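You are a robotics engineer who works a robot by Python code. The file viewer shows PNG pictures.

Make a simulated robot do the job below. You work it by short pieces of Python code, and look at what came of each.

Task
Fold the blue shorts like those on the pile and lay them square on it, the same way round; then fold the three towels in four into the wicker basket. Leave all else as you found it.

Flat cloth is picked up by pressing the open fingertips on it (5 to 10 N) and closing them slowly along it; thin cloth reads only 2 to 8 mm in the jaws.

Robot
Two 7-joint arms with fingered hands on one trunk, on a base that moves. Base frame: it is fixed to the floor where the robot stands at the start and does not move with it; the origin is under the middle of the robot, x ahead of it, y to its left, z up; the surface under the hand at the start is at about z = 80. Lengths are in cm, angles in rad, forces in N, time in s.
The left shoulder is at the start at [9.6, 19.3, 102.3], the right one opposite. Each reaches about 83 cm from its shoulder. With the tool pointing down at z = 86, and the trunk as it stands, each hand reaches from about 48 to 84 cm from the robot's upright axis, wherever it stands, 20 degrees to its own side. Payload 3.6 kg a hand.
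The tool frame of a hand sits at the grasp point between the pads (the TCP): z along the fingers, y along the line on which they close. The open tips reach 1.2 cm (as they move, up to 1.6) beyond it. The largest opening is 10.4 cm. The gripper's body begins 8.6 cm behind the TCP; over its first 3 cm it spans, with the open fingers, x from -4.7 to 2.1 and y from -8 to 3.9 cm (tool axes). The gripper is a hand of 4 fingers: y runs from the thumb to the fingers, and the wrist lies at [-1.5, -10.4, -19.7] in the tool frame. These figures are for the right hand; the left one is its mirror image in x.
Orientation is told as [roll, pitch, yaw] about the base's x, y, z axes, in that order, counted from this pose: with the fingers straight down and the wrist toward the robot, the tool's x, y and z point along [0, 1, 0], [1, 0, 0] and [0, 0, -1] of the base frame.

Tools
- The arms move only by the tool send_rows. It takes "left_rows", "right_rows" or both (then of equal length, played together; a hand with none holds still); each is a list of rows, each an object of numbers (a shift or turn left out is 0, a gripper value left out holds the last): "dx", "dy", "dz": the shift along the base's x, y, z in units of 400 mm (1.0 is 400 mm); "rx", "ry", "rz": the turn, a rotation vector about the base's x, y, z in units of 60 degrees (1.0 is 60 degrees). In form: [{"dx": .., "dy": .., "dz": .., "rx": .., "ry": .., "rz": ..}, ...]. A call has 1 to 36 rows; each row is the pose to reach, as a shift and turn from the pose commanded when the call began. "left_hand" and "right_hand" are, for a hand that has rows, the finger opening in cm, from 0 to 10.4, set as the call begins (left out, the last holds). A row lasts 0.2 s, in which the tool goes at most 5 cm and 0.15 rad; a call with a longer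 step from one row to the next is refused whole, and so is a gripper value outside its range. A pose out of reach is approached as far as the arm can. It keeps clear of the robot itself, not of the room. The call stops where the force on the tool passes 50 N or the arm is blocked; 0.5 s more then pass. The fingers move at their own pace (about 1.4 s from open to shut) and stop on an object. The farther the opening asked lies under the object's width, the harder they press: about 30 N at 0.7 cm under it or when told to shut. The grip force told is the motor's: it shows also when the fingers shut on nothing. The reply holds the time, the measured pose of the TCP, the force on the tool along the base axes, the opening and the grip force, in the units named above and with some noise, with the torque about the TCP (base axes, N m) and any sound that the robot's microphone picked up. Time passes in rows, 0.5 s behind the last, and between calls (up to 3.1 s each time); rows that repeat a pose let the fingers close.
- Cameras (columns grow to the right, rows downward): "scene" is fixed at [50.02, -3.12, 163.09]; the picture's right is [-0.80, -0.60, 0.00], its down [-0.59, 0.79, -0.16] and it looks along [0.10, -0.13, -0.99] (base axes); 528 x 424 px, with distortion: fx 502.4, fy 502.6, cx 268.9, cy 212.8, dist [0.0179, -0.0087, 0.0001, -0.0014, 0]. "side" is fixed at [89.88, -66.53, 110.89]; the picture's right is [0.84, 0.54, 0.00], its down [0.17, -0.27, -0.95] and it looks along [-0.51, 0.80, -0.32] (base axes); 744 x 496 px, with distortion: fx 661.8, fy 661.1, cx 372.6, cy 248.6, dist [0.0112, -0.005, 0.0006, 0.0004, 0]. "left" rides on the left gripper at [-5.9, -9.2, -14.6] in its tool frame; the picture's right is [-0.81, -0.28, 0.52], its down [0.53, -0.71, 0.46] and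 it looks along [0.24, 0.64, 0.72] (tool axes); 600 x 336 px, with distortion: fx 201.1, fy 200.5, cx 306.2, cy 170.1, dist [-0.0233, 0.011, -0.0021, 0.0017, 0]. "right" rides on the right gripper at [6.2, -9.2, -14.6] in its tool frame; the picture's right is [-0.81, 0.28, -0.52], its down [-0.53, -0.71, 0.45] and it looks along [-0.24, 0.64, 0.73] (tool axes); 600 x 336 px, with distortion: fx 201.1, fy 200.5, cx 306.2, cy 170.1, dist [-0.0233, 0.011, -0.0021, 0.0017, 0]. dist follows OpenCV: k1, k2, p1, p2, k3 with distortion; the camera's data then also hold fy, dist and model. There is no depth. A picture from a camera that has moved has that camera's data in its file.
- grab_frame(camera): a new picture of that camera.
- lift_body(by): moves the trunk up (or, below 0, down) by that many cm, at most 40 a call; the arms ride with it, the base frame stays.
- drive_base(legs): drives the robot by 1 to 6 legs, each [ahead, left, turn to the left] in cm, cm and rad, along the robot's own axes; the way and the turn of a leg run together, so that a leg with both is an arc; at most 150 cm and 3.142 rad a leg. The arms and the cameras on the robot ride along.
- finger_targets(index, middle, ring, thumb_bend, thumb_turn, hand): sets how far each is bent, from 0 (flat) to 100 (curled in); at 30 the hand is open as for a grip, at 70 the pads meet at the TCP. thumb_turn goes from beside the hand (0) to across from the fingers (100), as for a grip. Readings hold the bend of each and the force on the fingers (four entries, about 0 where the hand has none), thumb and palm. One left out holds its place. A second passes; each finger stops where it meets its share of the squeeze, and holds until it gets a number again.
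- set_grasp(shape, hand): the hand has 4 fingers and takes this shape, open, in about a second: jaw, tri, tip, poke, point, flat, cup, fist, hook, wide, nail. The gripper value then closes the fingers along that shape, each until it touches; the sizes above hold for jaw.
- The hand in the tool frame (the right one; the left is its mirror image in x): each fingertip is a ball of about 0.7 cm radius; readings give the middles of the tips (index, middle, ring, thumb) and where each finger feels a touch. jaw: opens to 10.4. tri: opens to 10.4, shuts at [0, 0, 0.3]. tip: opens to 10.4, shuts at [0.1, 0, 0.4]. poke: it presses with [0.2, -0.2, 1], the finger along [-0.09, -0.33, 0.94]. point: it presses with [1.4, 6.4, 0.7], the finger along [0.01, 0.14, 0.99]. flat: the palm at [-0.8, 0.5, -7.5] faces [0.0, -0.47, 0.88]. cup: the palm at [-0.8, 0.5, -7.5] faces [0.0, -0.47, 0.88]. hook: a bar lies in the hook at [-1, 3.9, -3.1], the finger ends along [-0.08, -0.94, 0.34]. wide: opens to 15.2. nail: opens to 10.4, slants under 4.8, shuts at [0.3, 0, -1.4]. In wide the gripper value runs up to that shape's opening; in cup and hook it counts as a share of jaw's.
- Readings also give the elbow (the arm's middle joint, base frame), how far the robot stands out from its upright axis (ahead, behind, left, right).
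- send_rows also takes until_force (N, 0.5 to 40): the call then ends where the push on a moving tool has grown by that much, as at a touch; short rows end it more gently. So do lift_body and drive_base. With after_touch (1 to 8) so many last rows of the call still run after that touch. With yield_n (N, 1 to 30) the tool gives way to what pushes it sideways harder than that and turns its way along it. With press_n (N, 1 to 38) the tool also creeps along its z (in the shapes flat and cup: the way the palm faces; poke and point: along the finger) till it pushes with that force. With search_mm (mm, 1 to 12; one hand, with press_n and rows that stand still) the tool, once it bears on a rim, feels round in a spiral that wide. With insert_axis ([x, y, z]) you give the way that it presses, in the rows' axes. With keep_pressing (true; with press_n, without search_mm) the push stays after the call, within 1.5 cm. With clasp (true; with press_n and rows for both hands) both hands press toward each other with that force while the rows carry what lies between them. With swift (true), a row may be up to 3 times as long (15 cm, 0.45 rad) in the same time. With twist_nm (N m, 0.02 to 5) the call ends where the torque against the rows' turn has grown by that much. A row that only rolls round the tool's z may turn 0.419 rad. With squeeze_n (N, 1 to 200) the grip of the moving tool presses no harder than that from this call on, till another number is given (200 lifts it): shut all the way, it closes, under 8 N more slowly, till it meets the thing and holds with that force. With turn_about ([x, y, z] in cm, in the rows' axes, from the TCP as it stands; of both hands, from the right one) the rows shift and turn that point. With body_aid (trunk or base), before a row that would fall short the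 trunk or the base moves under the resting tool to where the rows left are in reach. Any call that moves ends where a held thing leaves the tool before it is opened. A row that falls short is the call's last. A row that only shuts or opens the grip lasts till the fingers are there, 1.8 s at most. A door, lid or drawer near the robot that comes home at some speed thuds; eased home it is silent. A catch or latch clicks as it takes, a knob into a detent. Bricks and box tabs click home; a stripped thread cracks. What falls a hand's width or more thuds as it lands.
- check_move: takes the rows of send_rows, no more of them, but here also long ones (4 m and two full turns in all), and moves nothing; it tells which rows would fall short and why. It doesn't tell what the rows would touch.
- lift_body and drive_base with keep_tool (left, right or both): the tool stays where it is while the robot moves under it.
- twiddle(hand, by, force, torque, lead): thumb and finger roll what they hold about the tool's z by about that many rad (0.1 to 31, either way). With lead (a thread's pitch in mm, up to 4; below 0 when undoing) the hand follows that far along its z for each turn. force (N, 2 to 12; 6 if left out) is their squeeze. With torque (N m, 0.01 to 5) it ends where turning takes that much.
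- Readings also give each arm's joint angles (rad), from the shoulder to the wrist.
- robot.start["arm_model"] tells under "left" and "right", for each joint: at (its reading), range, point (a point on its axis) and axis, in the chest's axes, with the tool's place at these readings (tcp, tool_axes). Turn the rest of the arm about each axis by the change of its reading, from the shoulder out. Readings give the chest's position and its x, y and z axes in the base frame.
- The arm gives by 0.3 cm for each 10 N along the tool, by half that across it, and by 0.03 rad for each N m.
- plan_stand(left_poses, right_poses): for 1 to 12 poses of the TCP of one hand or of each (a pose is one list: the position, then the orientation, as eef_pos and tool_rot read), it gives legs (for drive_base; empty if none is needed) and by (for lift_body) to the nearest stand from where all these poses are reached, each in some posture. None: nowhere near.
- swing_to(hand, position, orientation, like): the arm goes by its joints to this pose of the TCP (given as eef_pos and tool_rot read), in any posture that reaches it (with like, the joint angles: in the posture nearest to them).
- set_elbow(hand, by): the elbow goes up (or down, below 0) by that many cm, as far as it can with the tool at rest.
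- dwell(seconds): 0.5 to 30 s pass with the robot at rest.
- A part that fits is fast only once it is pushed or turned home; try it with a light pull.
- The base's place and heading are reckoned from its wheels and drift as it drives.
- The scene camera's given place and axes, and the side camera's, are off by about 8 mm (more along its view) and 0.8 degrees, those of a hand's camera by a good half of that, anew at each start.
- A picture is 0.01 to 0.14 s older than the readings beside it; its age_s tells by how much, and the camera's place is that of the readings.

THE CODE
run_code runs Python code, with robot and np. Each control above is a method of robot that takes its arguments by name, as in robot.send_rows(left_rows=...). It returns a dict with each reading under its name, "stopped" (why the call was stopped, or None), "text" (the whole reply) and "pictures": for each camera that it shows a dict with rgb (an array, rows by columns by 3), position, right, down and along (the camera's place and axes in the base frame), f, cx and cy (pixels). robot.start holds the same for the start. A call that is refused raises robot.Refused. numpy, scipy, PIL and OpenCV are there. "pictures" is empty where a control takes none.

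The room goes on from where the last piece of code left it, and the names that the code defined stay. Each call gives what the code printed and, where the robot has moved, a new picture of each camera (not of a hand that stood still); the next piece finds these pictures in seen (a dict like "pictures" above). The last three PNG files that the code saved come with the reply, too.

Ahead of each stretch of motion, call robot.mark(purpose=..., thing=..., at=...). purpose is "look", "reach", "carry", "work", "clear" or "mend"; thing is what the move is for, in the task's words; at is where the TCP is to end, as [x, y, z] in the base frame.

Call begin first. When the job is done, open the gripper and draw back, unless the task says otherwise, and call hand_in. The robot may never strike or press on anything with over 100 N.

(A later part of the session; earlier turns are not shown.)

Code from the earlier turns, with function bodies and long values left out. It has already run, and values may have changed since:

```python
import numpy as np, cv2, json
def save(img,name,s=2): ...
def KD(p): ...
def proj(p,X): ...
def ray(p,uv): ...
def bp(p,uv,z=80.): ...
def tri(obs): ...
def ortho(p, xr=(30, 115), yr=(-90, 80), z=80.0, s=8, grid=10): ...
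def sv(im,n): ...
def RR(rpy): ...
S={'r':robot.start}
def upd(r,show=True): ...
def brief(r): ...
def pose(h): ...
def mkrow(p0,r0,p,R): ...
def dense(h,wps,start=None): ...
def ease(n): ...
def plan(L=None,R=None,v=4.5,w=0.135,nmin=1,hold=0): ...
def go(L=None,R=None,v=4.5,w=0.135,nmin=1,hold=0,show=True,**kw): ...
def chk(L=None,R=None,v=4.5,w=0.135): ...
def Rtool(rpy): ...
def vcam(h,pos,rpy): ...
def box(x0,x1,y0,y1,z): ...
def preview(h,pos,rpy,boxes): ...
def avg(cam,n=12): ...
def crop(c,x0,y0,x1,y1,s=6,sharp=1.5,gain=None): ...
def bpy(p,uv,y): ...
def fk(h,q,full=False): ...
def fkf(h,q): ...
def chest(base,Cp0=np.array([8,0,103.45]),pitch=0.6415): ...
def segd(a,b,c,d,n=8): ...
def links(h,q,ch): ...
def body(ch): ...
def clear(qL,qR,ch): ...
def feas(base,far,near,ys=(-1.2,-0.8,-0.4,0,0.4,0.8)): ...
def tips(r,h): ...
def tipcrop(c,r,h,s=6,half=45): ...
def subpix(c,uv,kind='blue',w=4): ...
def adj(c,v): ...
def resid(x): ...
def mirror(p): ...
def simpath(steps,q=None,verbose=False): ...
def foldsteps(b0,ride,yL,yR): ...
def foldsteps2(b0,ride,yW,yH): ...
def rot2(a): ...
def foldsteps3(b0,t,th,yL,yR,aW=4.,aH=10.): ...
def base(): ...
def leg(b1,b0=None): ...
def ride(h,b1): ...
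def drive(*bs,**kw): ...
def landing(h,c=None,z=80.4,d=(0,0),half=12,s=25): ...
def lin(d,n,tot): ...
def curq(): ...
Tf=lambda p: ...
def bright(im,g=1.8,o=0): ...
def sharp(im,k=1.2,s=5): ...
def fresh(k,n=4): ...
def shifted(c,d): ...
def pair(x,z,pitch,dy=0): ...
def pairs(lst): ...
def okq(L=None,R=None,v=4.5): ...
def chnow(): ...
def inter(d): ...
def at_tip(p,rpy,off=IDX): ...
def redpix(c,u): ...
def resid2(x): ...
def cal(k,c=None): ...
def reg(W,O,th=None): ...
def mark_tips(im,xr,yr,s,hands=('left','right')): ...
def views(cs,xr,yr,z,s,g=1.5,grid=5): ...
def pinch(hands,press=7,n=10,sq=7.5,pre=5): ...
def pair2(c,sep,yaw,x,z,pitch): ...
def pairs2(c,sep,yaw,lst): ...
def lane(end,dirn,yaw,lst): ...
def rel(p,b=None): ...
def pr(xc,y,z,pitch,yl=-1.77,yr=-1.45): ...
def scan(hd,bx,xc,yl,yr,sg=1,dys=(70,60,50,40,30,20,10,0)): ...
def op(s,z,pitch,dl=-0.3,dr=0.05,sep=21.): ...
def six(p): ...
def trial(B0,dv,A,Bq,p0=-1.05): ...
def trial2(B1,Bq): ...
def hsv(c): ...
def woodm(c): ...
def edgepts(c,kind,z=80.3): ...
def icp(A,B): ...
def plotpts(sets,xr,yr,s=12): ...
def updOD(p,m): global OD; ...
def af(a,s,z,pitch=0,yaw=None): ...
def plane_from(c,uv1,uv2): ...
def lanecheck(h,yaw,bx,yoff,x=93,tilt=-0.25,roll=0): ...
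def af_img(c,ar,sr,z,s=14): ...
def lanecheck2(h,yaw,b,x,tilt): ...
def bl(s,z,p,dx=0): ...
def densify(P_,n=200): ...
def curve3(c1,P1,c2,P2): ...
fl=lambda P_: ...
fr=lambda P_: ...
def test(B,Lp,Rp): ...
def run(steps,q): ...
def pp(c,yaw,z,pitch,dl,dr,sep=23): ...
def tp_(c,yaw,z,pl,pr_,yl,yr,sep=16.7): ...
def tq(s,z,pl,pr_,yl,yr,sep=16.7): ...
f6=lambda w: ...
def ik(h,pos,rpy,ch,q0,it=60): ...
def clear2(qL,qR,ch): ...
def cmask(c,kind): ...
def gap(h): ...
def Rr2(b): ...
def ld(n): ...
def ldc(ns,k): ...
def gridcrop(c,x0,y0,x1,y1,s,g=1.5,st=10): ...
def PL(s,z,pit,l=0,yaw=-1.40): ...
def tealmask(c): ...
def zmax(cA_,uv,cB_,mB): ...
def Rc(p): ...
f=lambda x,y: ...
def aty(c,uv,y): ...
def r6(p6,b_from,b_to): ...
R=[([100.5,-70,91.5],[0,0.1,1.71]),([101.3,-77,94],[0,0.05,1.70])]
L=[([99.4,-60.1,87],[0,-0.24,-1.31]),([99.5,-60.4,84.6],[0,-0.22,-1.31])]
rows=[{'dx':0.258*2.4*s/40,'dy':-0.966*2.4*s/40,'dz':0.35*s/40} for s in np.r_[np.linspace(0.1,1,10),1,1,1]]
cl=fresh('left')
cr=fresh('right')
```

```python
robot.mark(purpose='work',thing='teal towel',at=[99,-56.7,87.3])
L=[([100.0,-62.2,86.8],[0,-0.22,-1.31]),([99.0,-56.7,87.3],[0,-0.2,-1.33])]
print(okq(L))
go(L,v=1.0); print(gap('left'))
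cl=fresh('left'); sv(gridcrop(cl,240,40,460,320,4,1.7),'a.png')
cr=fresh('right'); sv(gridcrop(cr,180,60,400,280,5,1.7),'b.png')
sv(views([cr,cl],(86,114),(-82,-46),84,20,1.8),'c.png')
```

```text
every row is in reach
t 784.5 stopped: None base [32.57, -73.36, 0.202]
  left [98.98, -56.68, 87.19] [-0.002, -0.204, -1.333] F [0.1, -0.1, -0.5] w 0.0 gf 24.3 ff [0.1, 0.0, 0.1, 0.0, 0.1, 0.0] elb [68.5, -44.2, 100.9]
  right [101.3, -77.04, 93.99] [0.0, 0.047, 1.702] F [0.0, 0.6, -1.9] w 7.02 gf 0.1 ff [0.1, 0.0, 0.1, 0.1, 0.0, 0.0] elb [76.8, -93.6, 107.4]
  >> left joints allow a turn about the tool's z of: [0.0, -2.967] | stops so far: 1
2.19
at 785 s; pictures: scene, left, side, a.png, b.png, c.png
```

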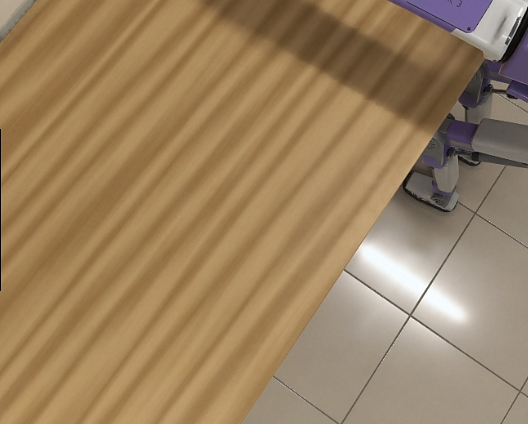

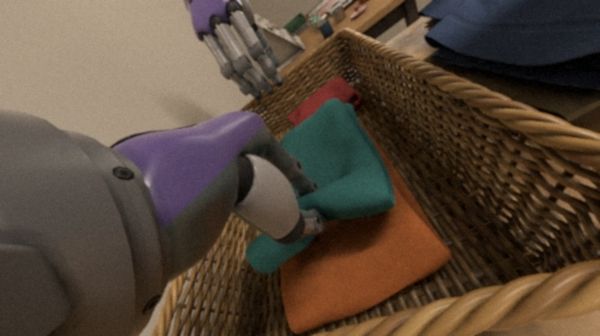

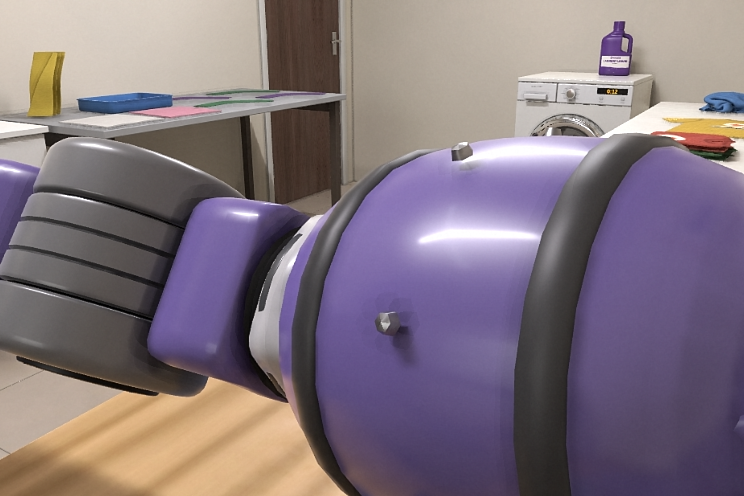

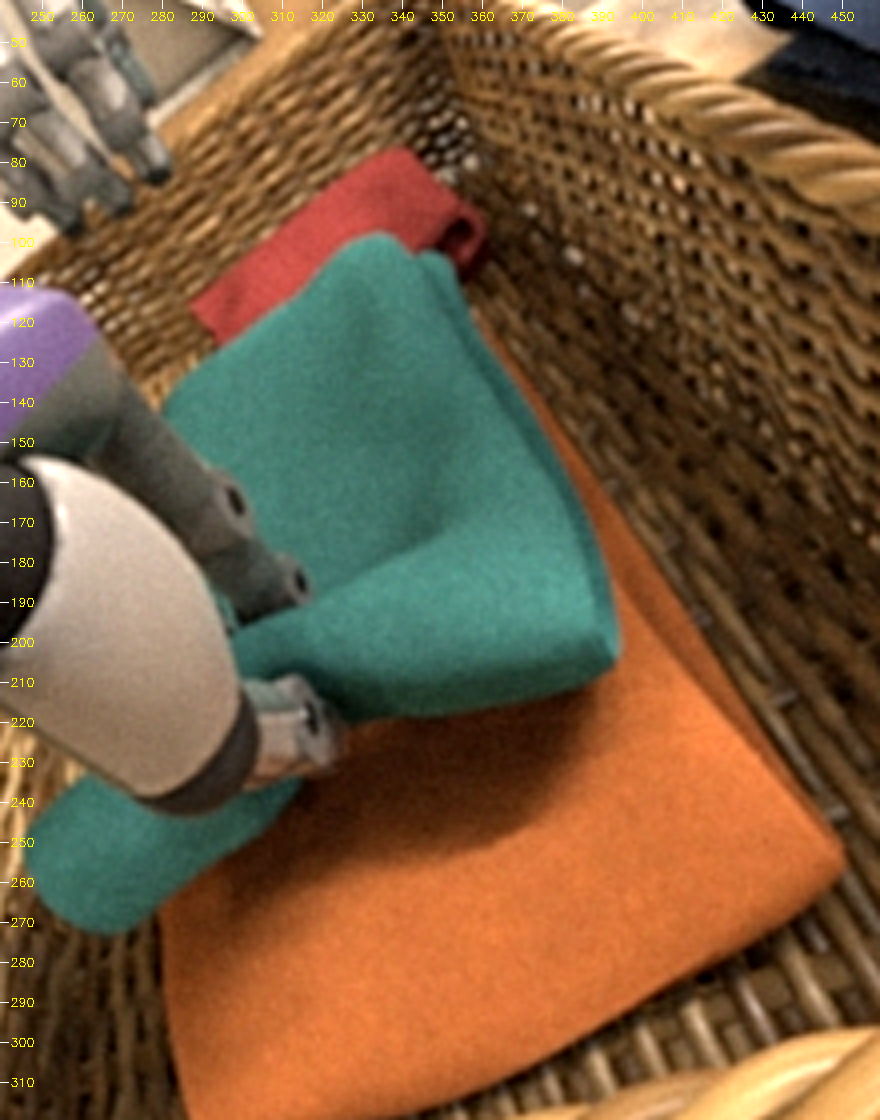

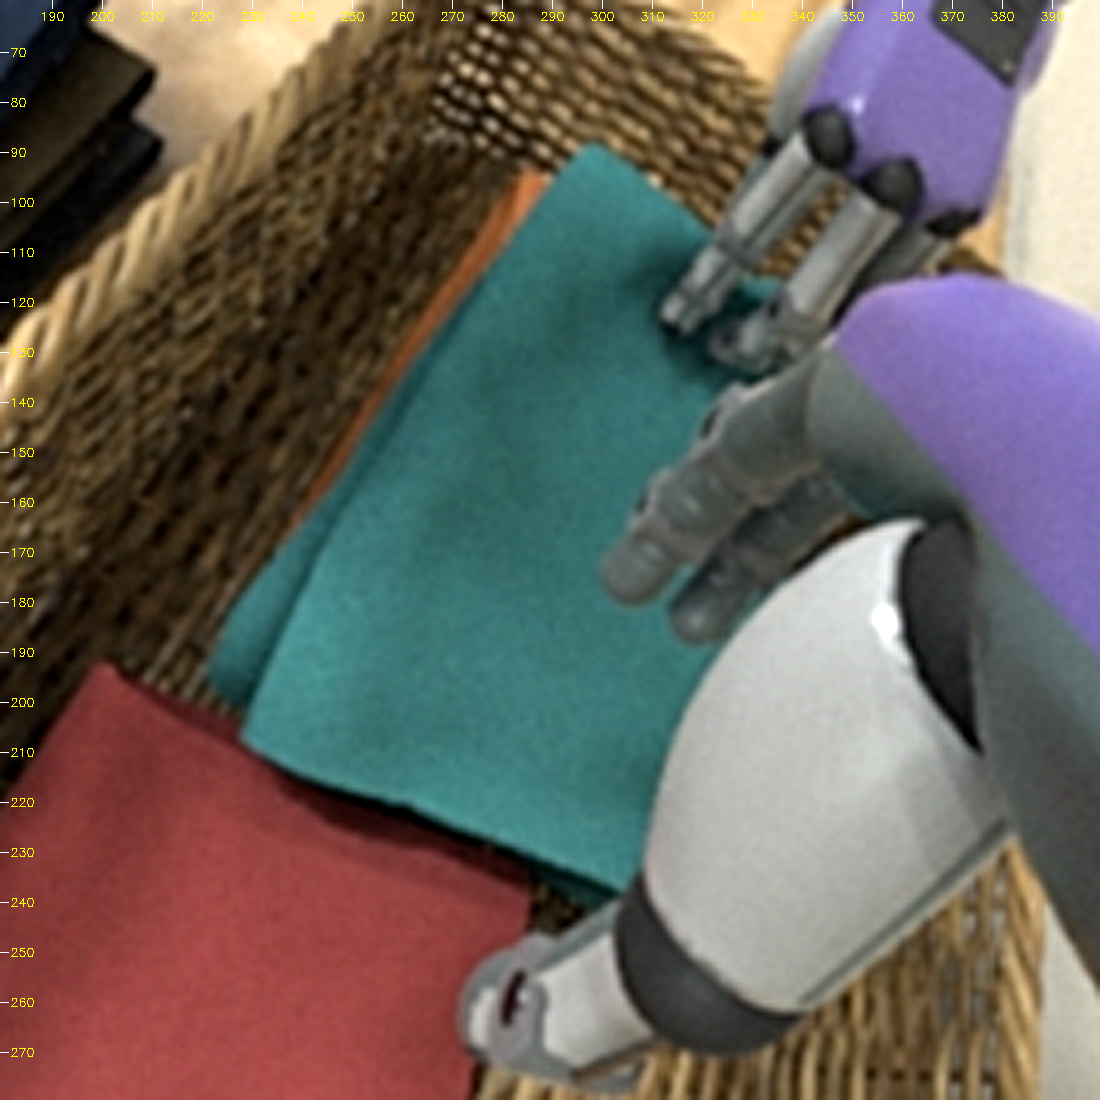

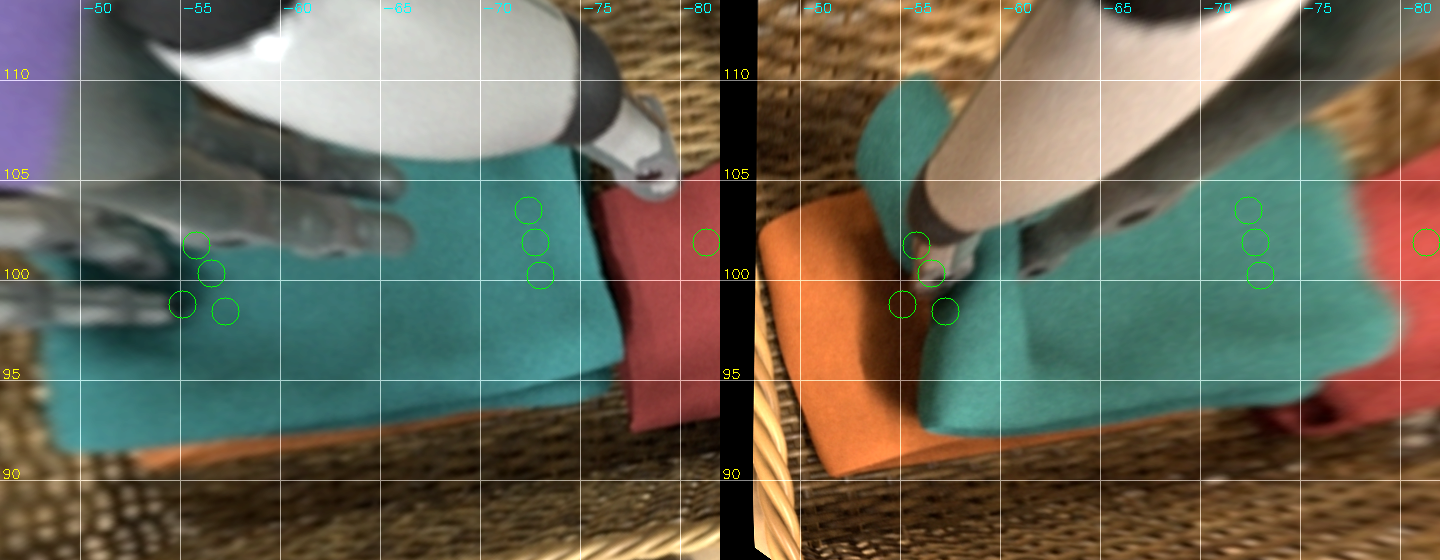

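```python
robot.mark(purpose='clear',thing='teal towel',at=[97,-52,97])
go([([98.9,-56.3,86.7],[0,-0.12,-1.33])],nmin=3)
go([([98.9,-56.2,86.9],[0,-0.1,-1.33])],nmin=5,left_hand=6.5,squeeze_n=200)
cl=fresh('left'); sv(gridcrop(cl,240,60,460,336,4,1.7),'a.png')
cr=fresh('right'); sv(gridcrop(cr,180,60,400,280,5,1.7),'b.png')
```

```text
t 785.6 stopped: None base [32.57, -73.36, 0.202]
  left [98.94, -56.28, 86.76] [0.002, -0.115, -1.328] F [0.2, -0.1, -0.3] w 0.0 gf 23.7 ff [0.1, 0.1, 0.1, 0.0, 0.0, 0.0] elb [68.6, -44.8, 101.5]
  right [101.3, -77.03, 94.0] [0.0, 0.047, 1.702] F [-0.2, 0.2, -2.3] w 7.02 gf 0.2 ff [0.1, 0.1, 0.1, 0.0, 0.0, 0.0] elb [76.8, -93.6, 107.4]
  >> left joints allow a turn about the tool's z of: [0.0, -2.793] | stops so far: 1
t 786.7 stopped: None base [32.57, -73.36, 0.202]
  left [98.87, -56.2, 86.84] [0.005, -0.105, -1.328] F [0.0, 0.2, -0.2] w 6.41 gf 0.0 ff [0.0, 0.1, 0.0, 0.0, 0.0, 0.0] elb [68.6, -44.6, 101.4]
  right [101.29, -77.01, 94.0] [0.0, 0.047, 1.702] F [-0.1, 0.4, -2.5] w 7.02 gf 0.1 ff [0.1, 0.0, 0.1, 0.1, 0.0, 0.0] elb [76.8, -93.6, 107.4]
  >> left joints allow a turn about the tool's z of: [0.0, -2.793] | stops so far: 1
at 787 s; pictures: scene, left, side, a.png, b.png
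```

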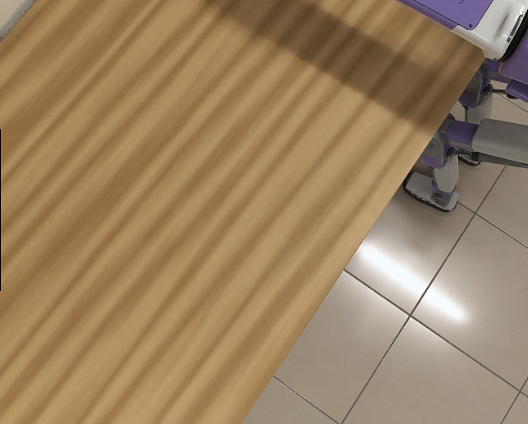

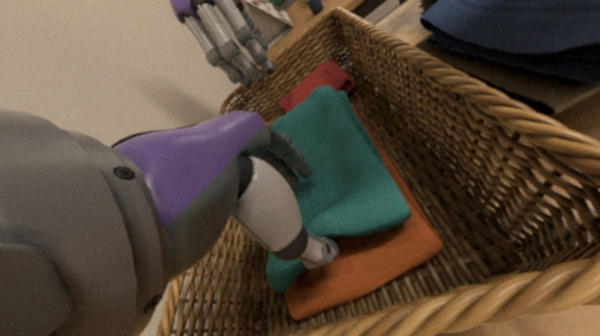

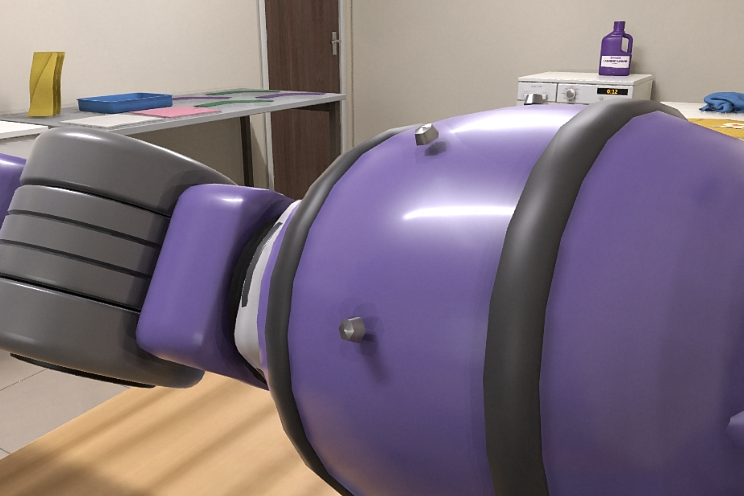

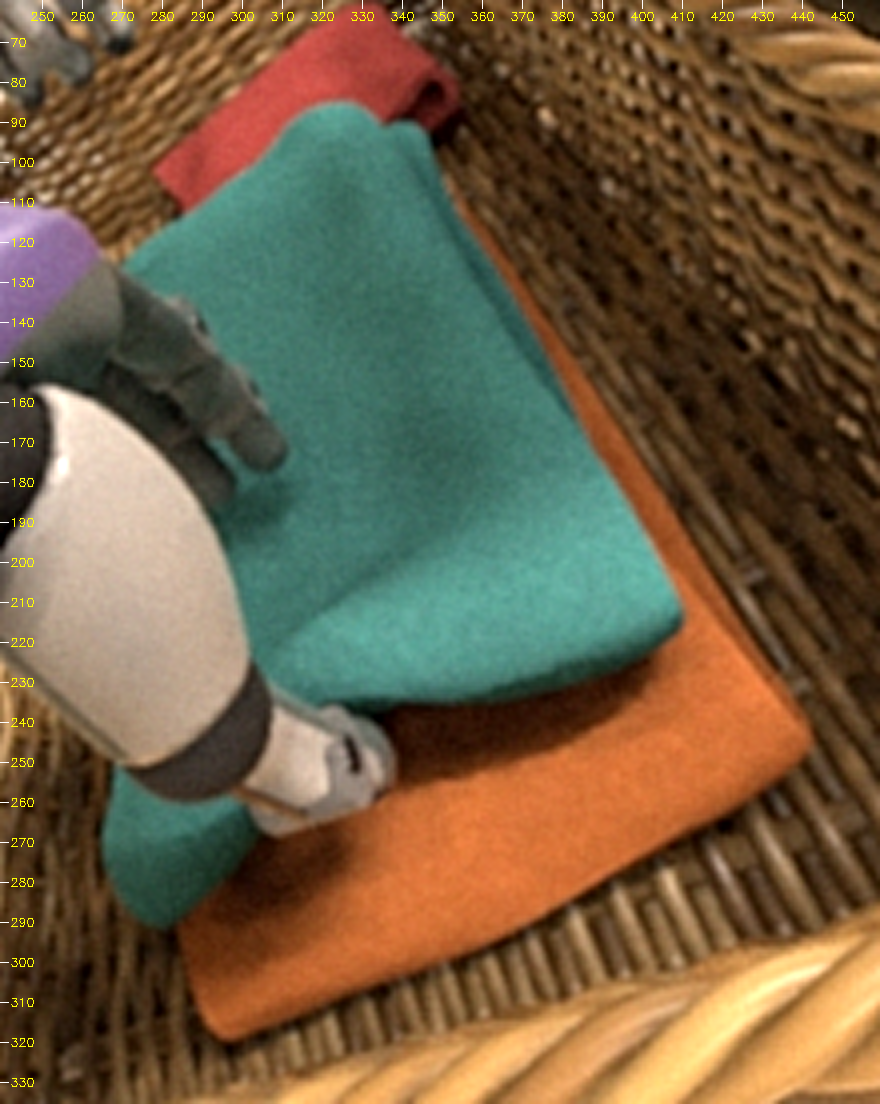

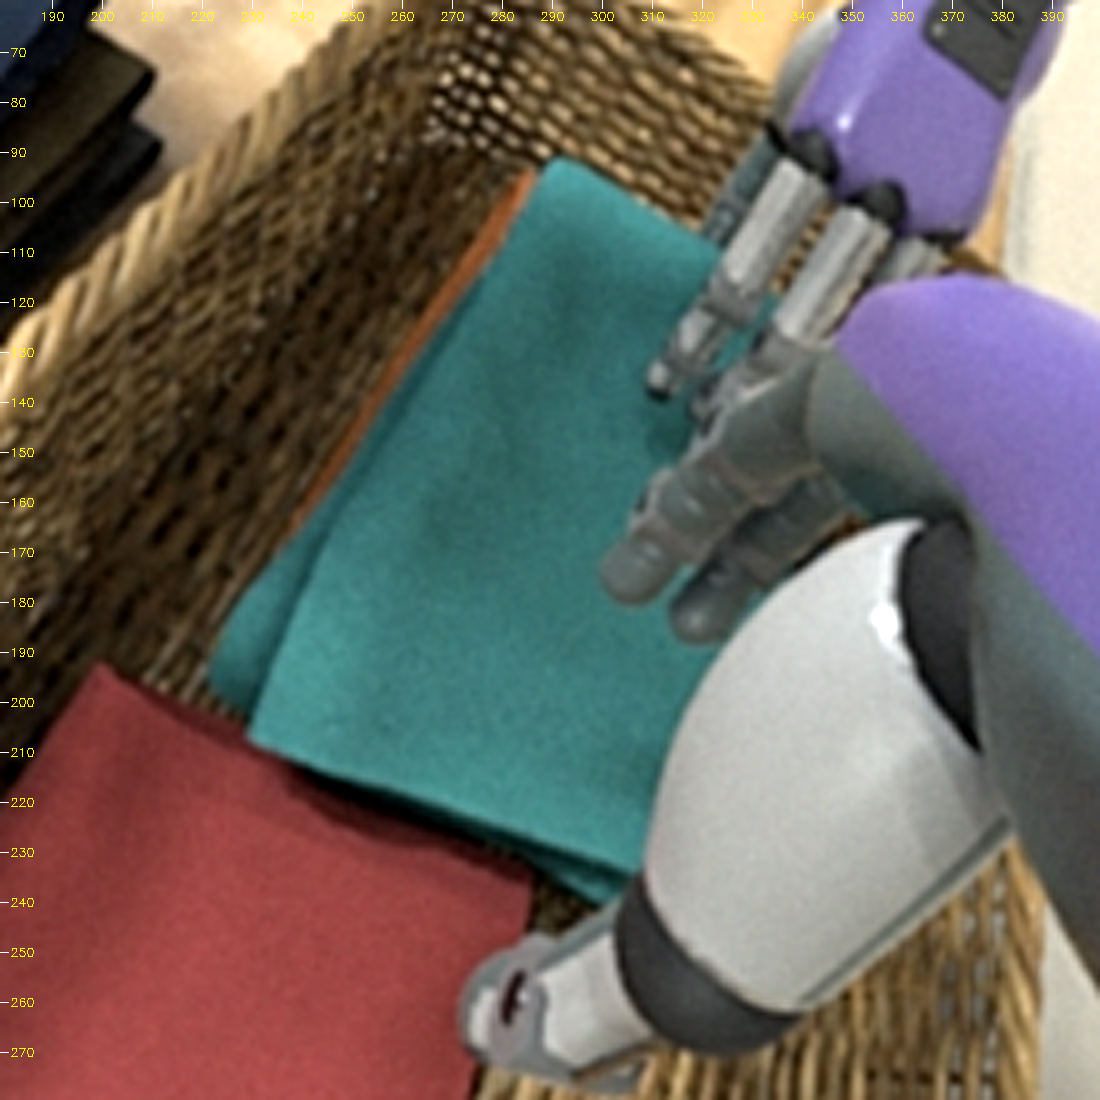

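```python
L=[([98.8,-55.6,88.3],[0,-0.08,-1.33]),([98.3,-54.5,94],[0,-0.08,-1.25]),([94,-45,102],[0,-0.1,-0.85])]
R=[([100,-82,101],[0,0.0,1.66])]
print(okq(L,R))
if okq(L,R).startswith('every'):
    go(L,R,v=2.5)
    cl=fresh('left'); sv(gridcrop(cl,260,20,470,260,5,1.7),'a.png')
    cr=fresh('right'); sv(gridcrop(cr,170,60,380,290,5,1.7),'b.png')
    sv(views([cr,cl],(84,116),(-94,-44),84,18,1.8),'c.png')
```

```text
every row is in reach
t 789.7 stopped: None base [32.57, -73.36, 0.202]
  left [94.02, -45.02, 101.98] [-0.002, -0.098, -0.857] F [0.3, 0.2, -0.4] w 6.41 gf 0.1 ff [0.0, 0.0, 0.1, 0.1, 0.0, 0.0] elb [62.3, -32.9, 105.7]
  right [100.02, -82.05, 101.0] [-0.007, 0.003, 1.66] F [0.0, 0.3, -2.1] w 7.02 gf 0.2 ff [0.1, 0.1, 0.0, 0.0, 0.0, 0.0] elb [75.5, -96.8, 110.8]
  >> left joints allow a turn about the tool's z of: [0.349, -2.618] | right joints allow a turn about the tool's z of: [3.316, 0.0] | stops so far: 1
at 790 s; pictures: scene, right, left, side, a.png, b.png, c.png
```

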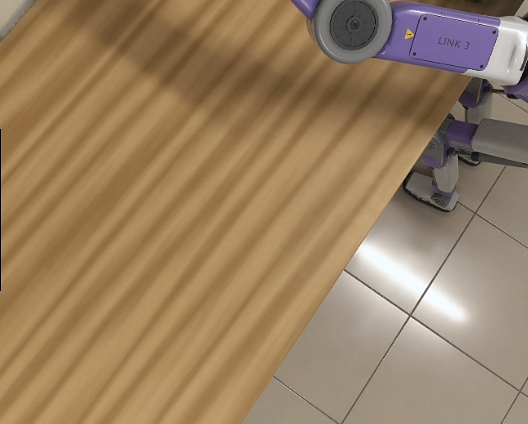

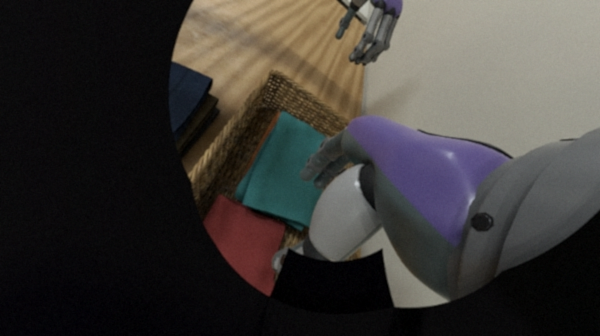

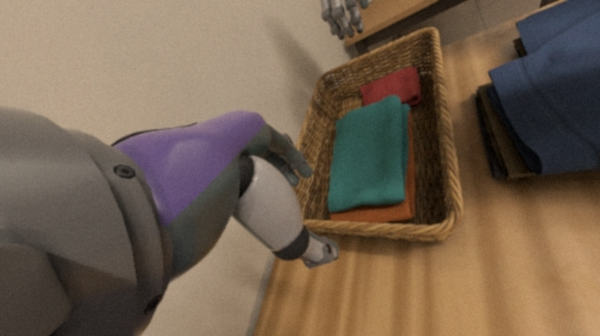

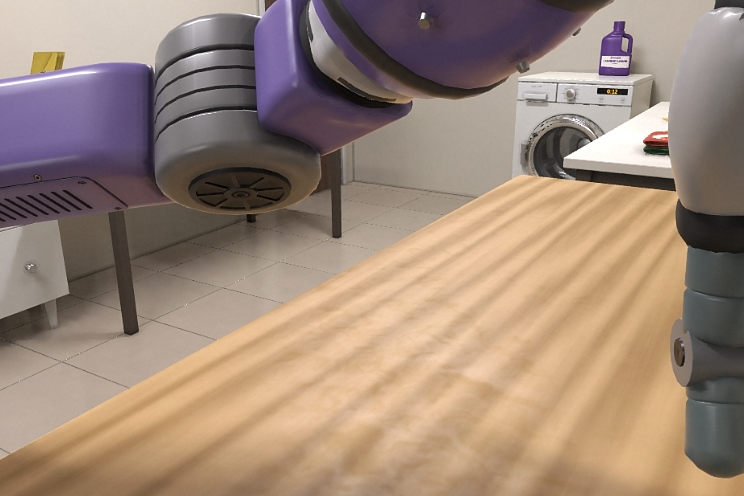

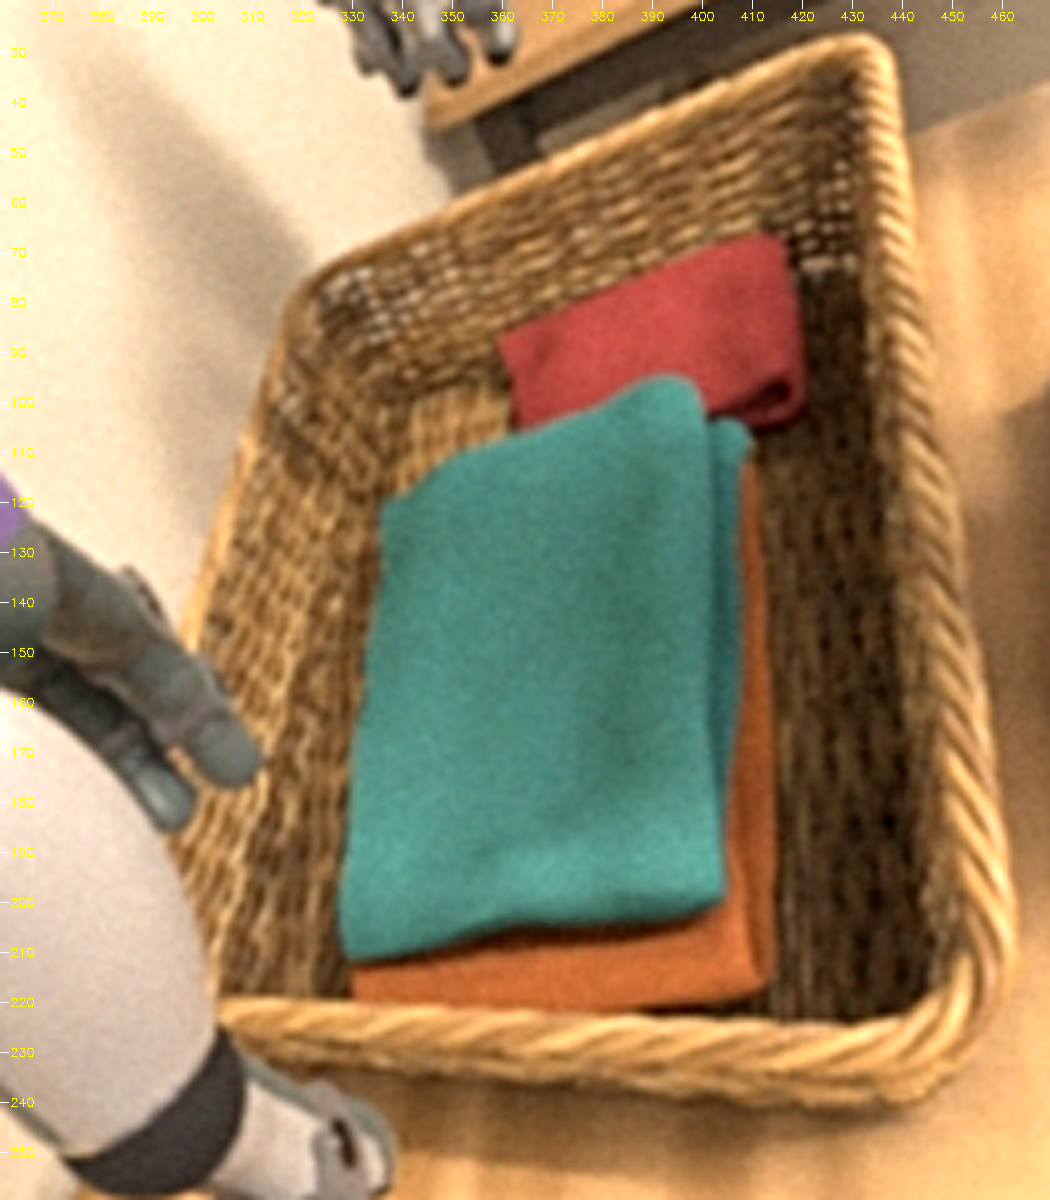

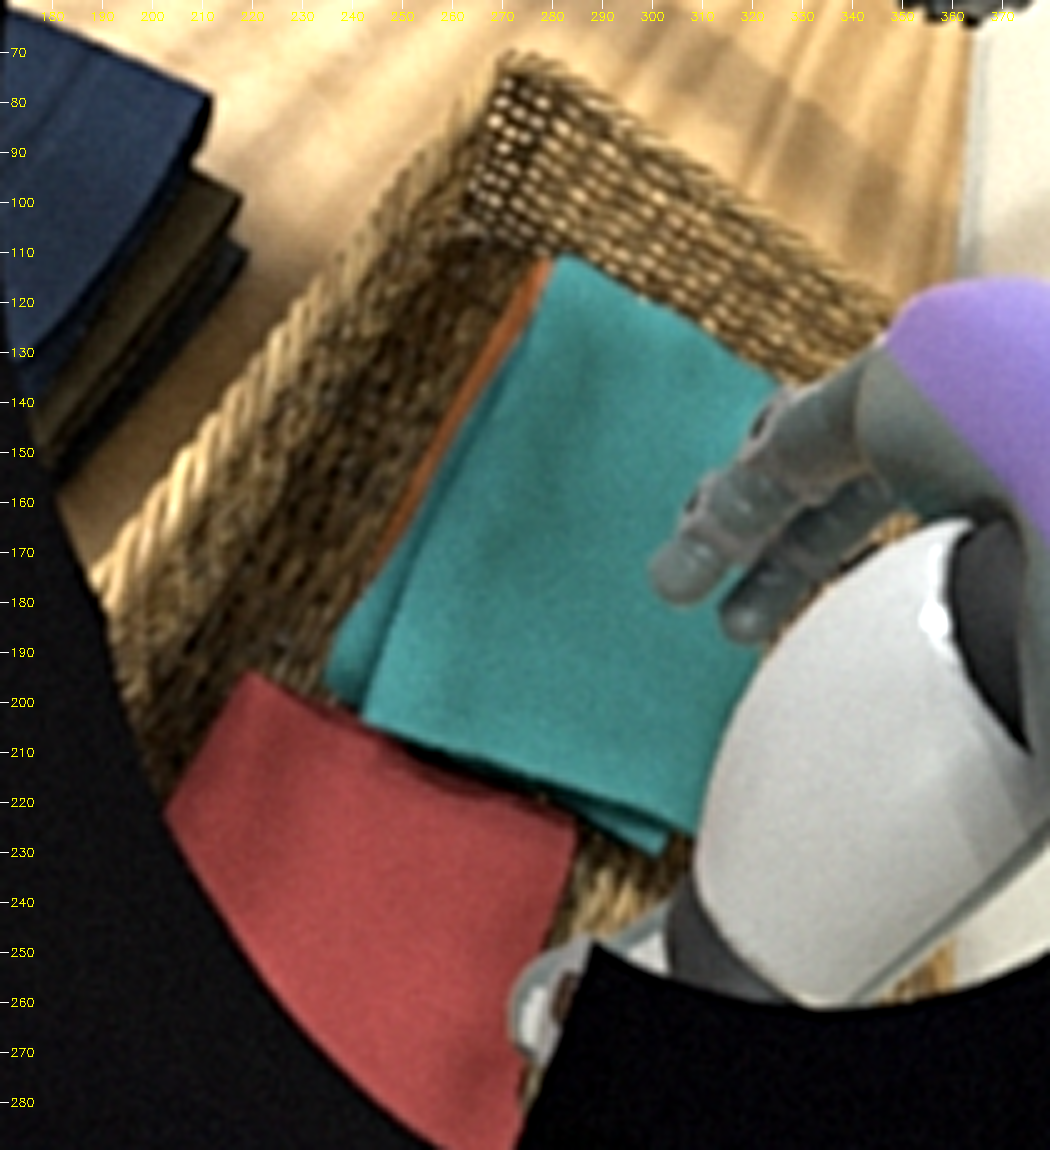

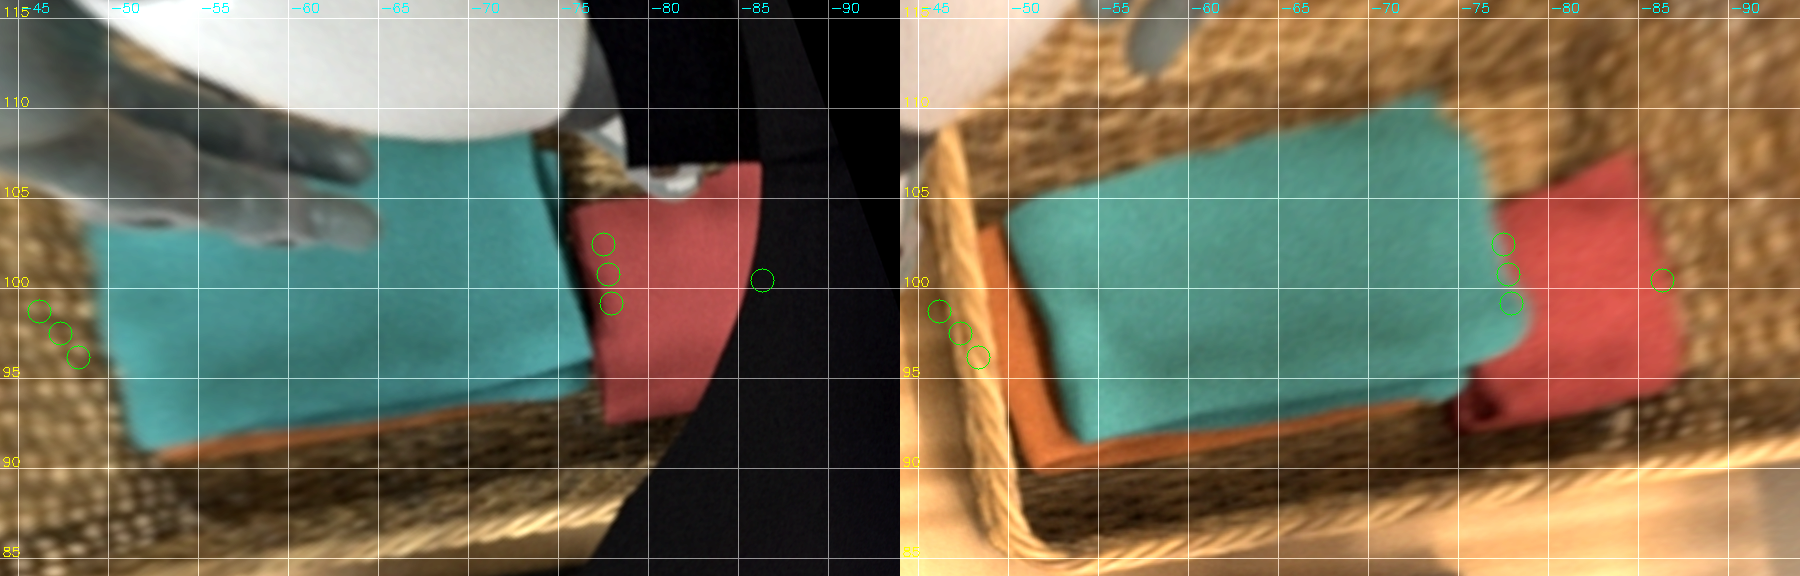

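```python
print(pose('left')); print(pose('right')); print(base())
L=[([80,-32,106],[0,0,-0.4])]
R=[([84,-92,107],[0,0,0.7])]
print(okq(L,R))
import inspect
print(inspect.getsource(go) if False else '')
```

```text
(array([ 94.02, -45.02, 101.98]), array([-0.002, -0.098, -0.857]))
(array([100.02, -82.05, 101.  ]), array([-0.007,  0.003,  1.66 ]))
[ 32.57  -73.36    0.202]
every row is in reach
at 790 s; pictures: scene, side
```

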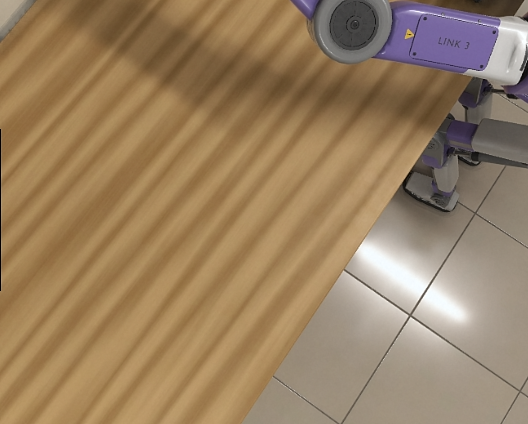

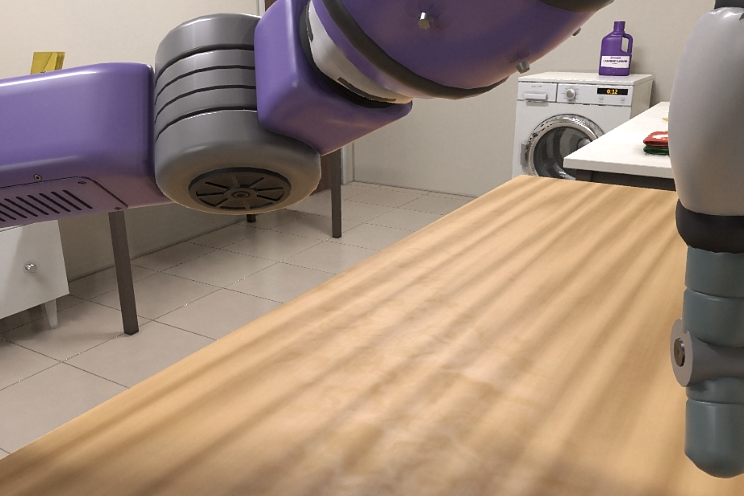

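```python
robot.mark(purpose="clear",thing="wicker basket",at=[80,-32,106])
r=go(L=L,R=R,left_hand=9,right_hand=9)
try:
    print(r['text'][:1500])
except Exception as e:
    print(r)
print(pose('left')); print(pose('right'))
```

```text
t 792.0 stopped: None base [32.57, -73.36, 0.202]
  left [79.98, -31.98, 105.98] [-0.003, 0.0, -0.394] F [0.1, 0.5, -0.6] w 8.86 gf 0.1 ff [0.1, 0.0, 0.0, 0.0, 0.0, 0.0] elb [50.0, -23.9, 105.9]
  right [84.0, -92.04, 107.03] [0.002, -0.003, 0.695] F [-0.9, 0.7, -0.9] w 8.93 gf 0.0 ff [0.0, 0.0, 0.1, 0.1, 0.1, 0.0] elb [62.4, -116.5, 108.0]
  >> left joints allow a turn about the tool's z of: [1.047, -1.745] | right joints allow a turn about the tool's z of: [1.222, -1.396] | stops so far: 1
time_s: 792.0
left_eef_pos: [79.98, -31.98, 105.98]
left_tool_rot: [-0.003, 0.0, -0.394]
left_contact_force: [0.1, 0.5, -0.6]
left_torque: [-0.08, 0.0, -0.06]
left_gripper_width: 8.86
left_finger_force: 0.1
left_shape: jaw
left_bend: [36.0, 36.0, 36.0, 37.0, 98.0]
left_finger forces: [0.1, 0.0, 0.0, 0.0, 0.0, 0.0]
left_fingertips: [[-0.58, 5.2, 0.38], [1.1, 5.18, 0.4], [2.69, 5.22, 0.05], [-0.03, -5.31, 0.29]]
left_joint angles: [2.334, 1.045, -0.916, 1.491, 1.658, -1.689, -0.093]
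left_elbow: [50.0, -23.9, 105.9]
right_eef_pos: [84.0, -92.04, 107.03]
right_tool_rot: [0.002, -0.003, 0.695]
right_contact_force: [-0.9, 0.7, -0.9]
right_torque: [-0.05, -0.14, -0.08]
right_gripper_width: 8.93
right_finger_force: 0.0
right_shape: jaw
right_bend: [35.0, 36.0, 36.0, 36.0, 98.0]
right_finger forces: [0.0, 0.0, 0.1, 0.1, 0.1, 0.0]
right_fingertips: [[0.64, 5.19, 0.38], [-1.1, 5.15, 0.41], [-2.71, 5.18, 0.02], [-0.05, -5.28, 0.2]]
right_joint angles: [2.649, 1.26, -1.227, 1.859, 1.82, -1.607, 0.218]
right_elbow: [62.4, -116.5, 108.0]
left joints allow a turn about the tool's z of: [1.047, -1.745]
right joints allow a turn about the tool's z of: [1.222, -1.396]
trunk travel left (down, up): [-24.7, 28.9]
robot x, y, heading: [32.57, -73.36, 0.202]
stands out: [62.0, 29.0, 52.0, 55.0]
chest position: [40.66, -71.89, 103.2]
chest axes: [[0.783, 0.1625, -0.6004], [-0.2032, 0.9791, 0.0], [0.5879, 0.122, 0.7997]]
stops so far: 1
(array([ 79.98, -31.98, 105.98]), array([-0.003,  0.   , -0.394]))
(array([ 84.  , -92.04, 107.03]), array([ 0.002, -0.003,  0.695]))
at 792 s; pictures: scene, right, left, side
```

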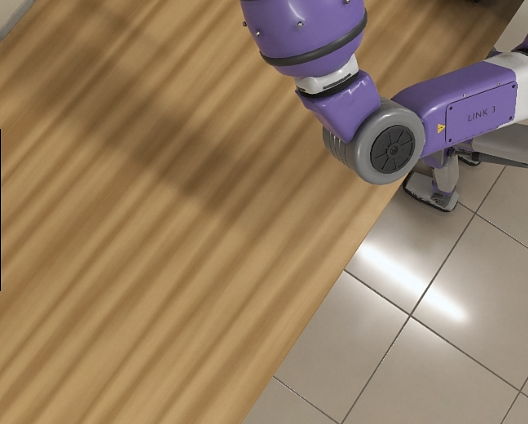

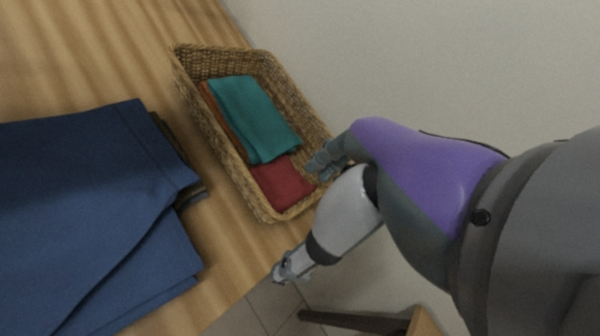

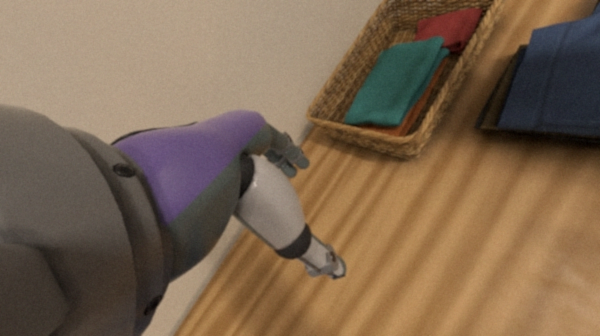

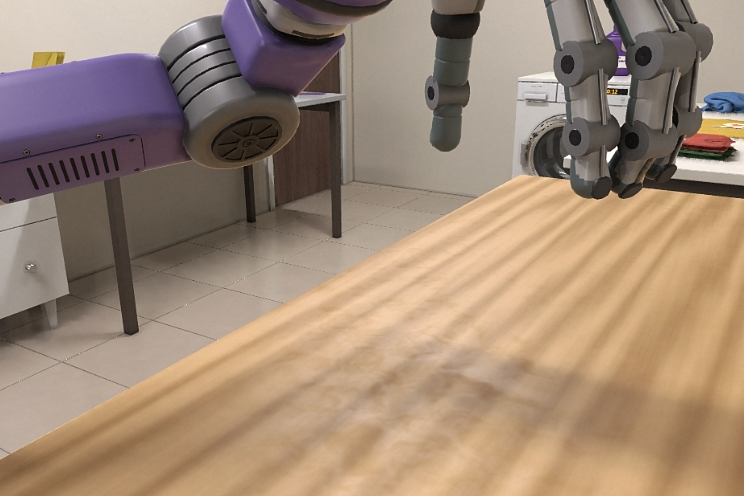

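```python
from PIL import Image
a=seen['right']['rgb']; b=seen['left']['rgb']
Image.fromarray(a[20:336,0:360]).resize((1260,1106),Image.LANCZOS).save('fin_r.png')
Image.fromarray(b[0:200,290:600]).resize((1240,800),Image.LANCZOS).save('fin_l.png')
```

```text
at 792 s; pictures: fin_r.png, fin_l.png
```

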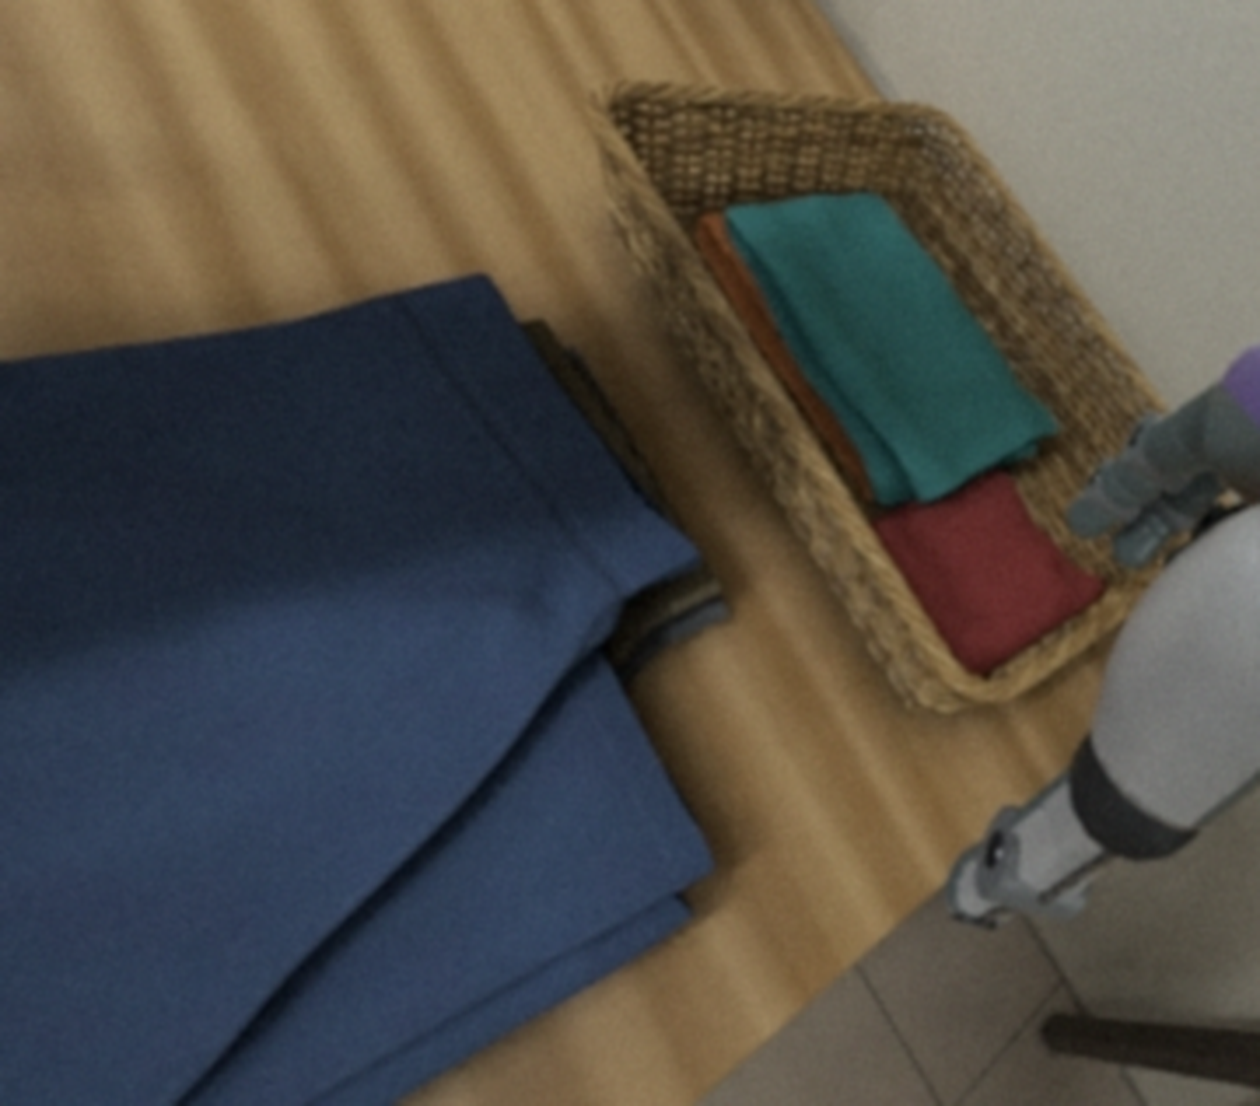

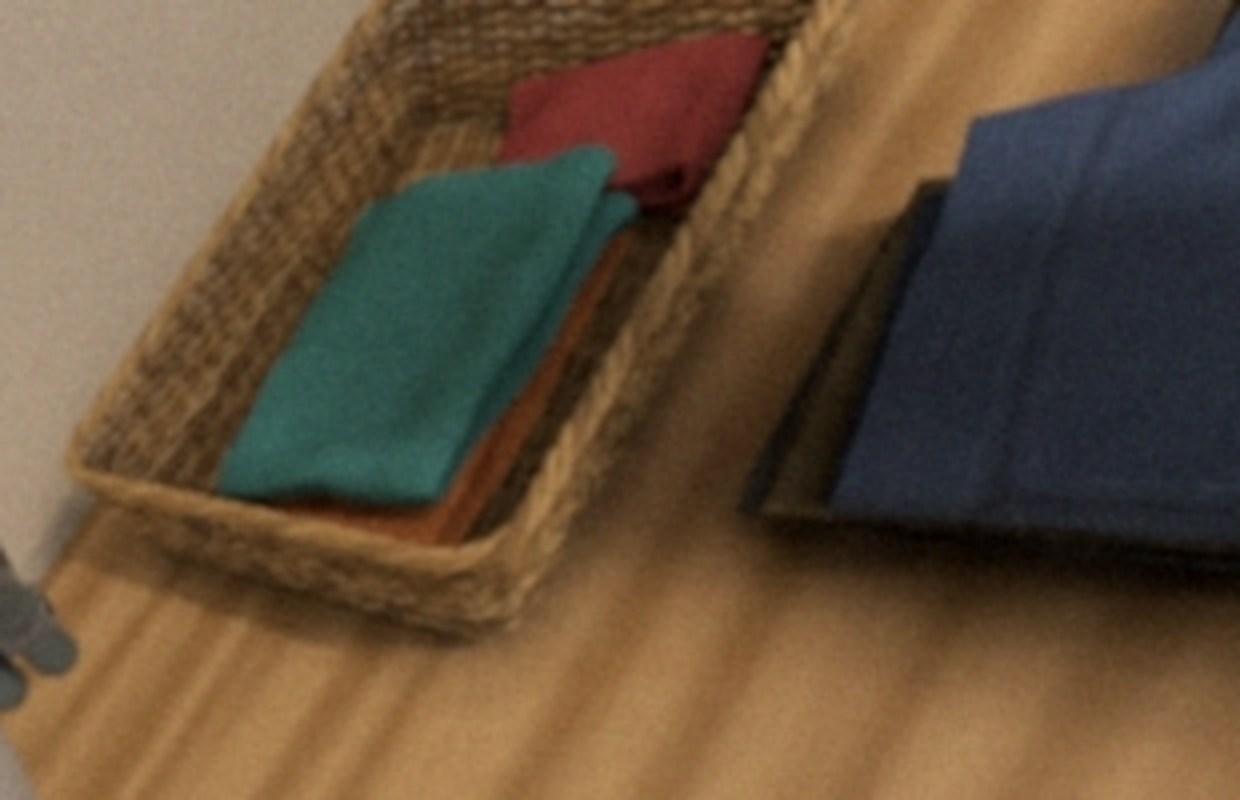

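Request:
hand_in()

```text
Handed in.
```

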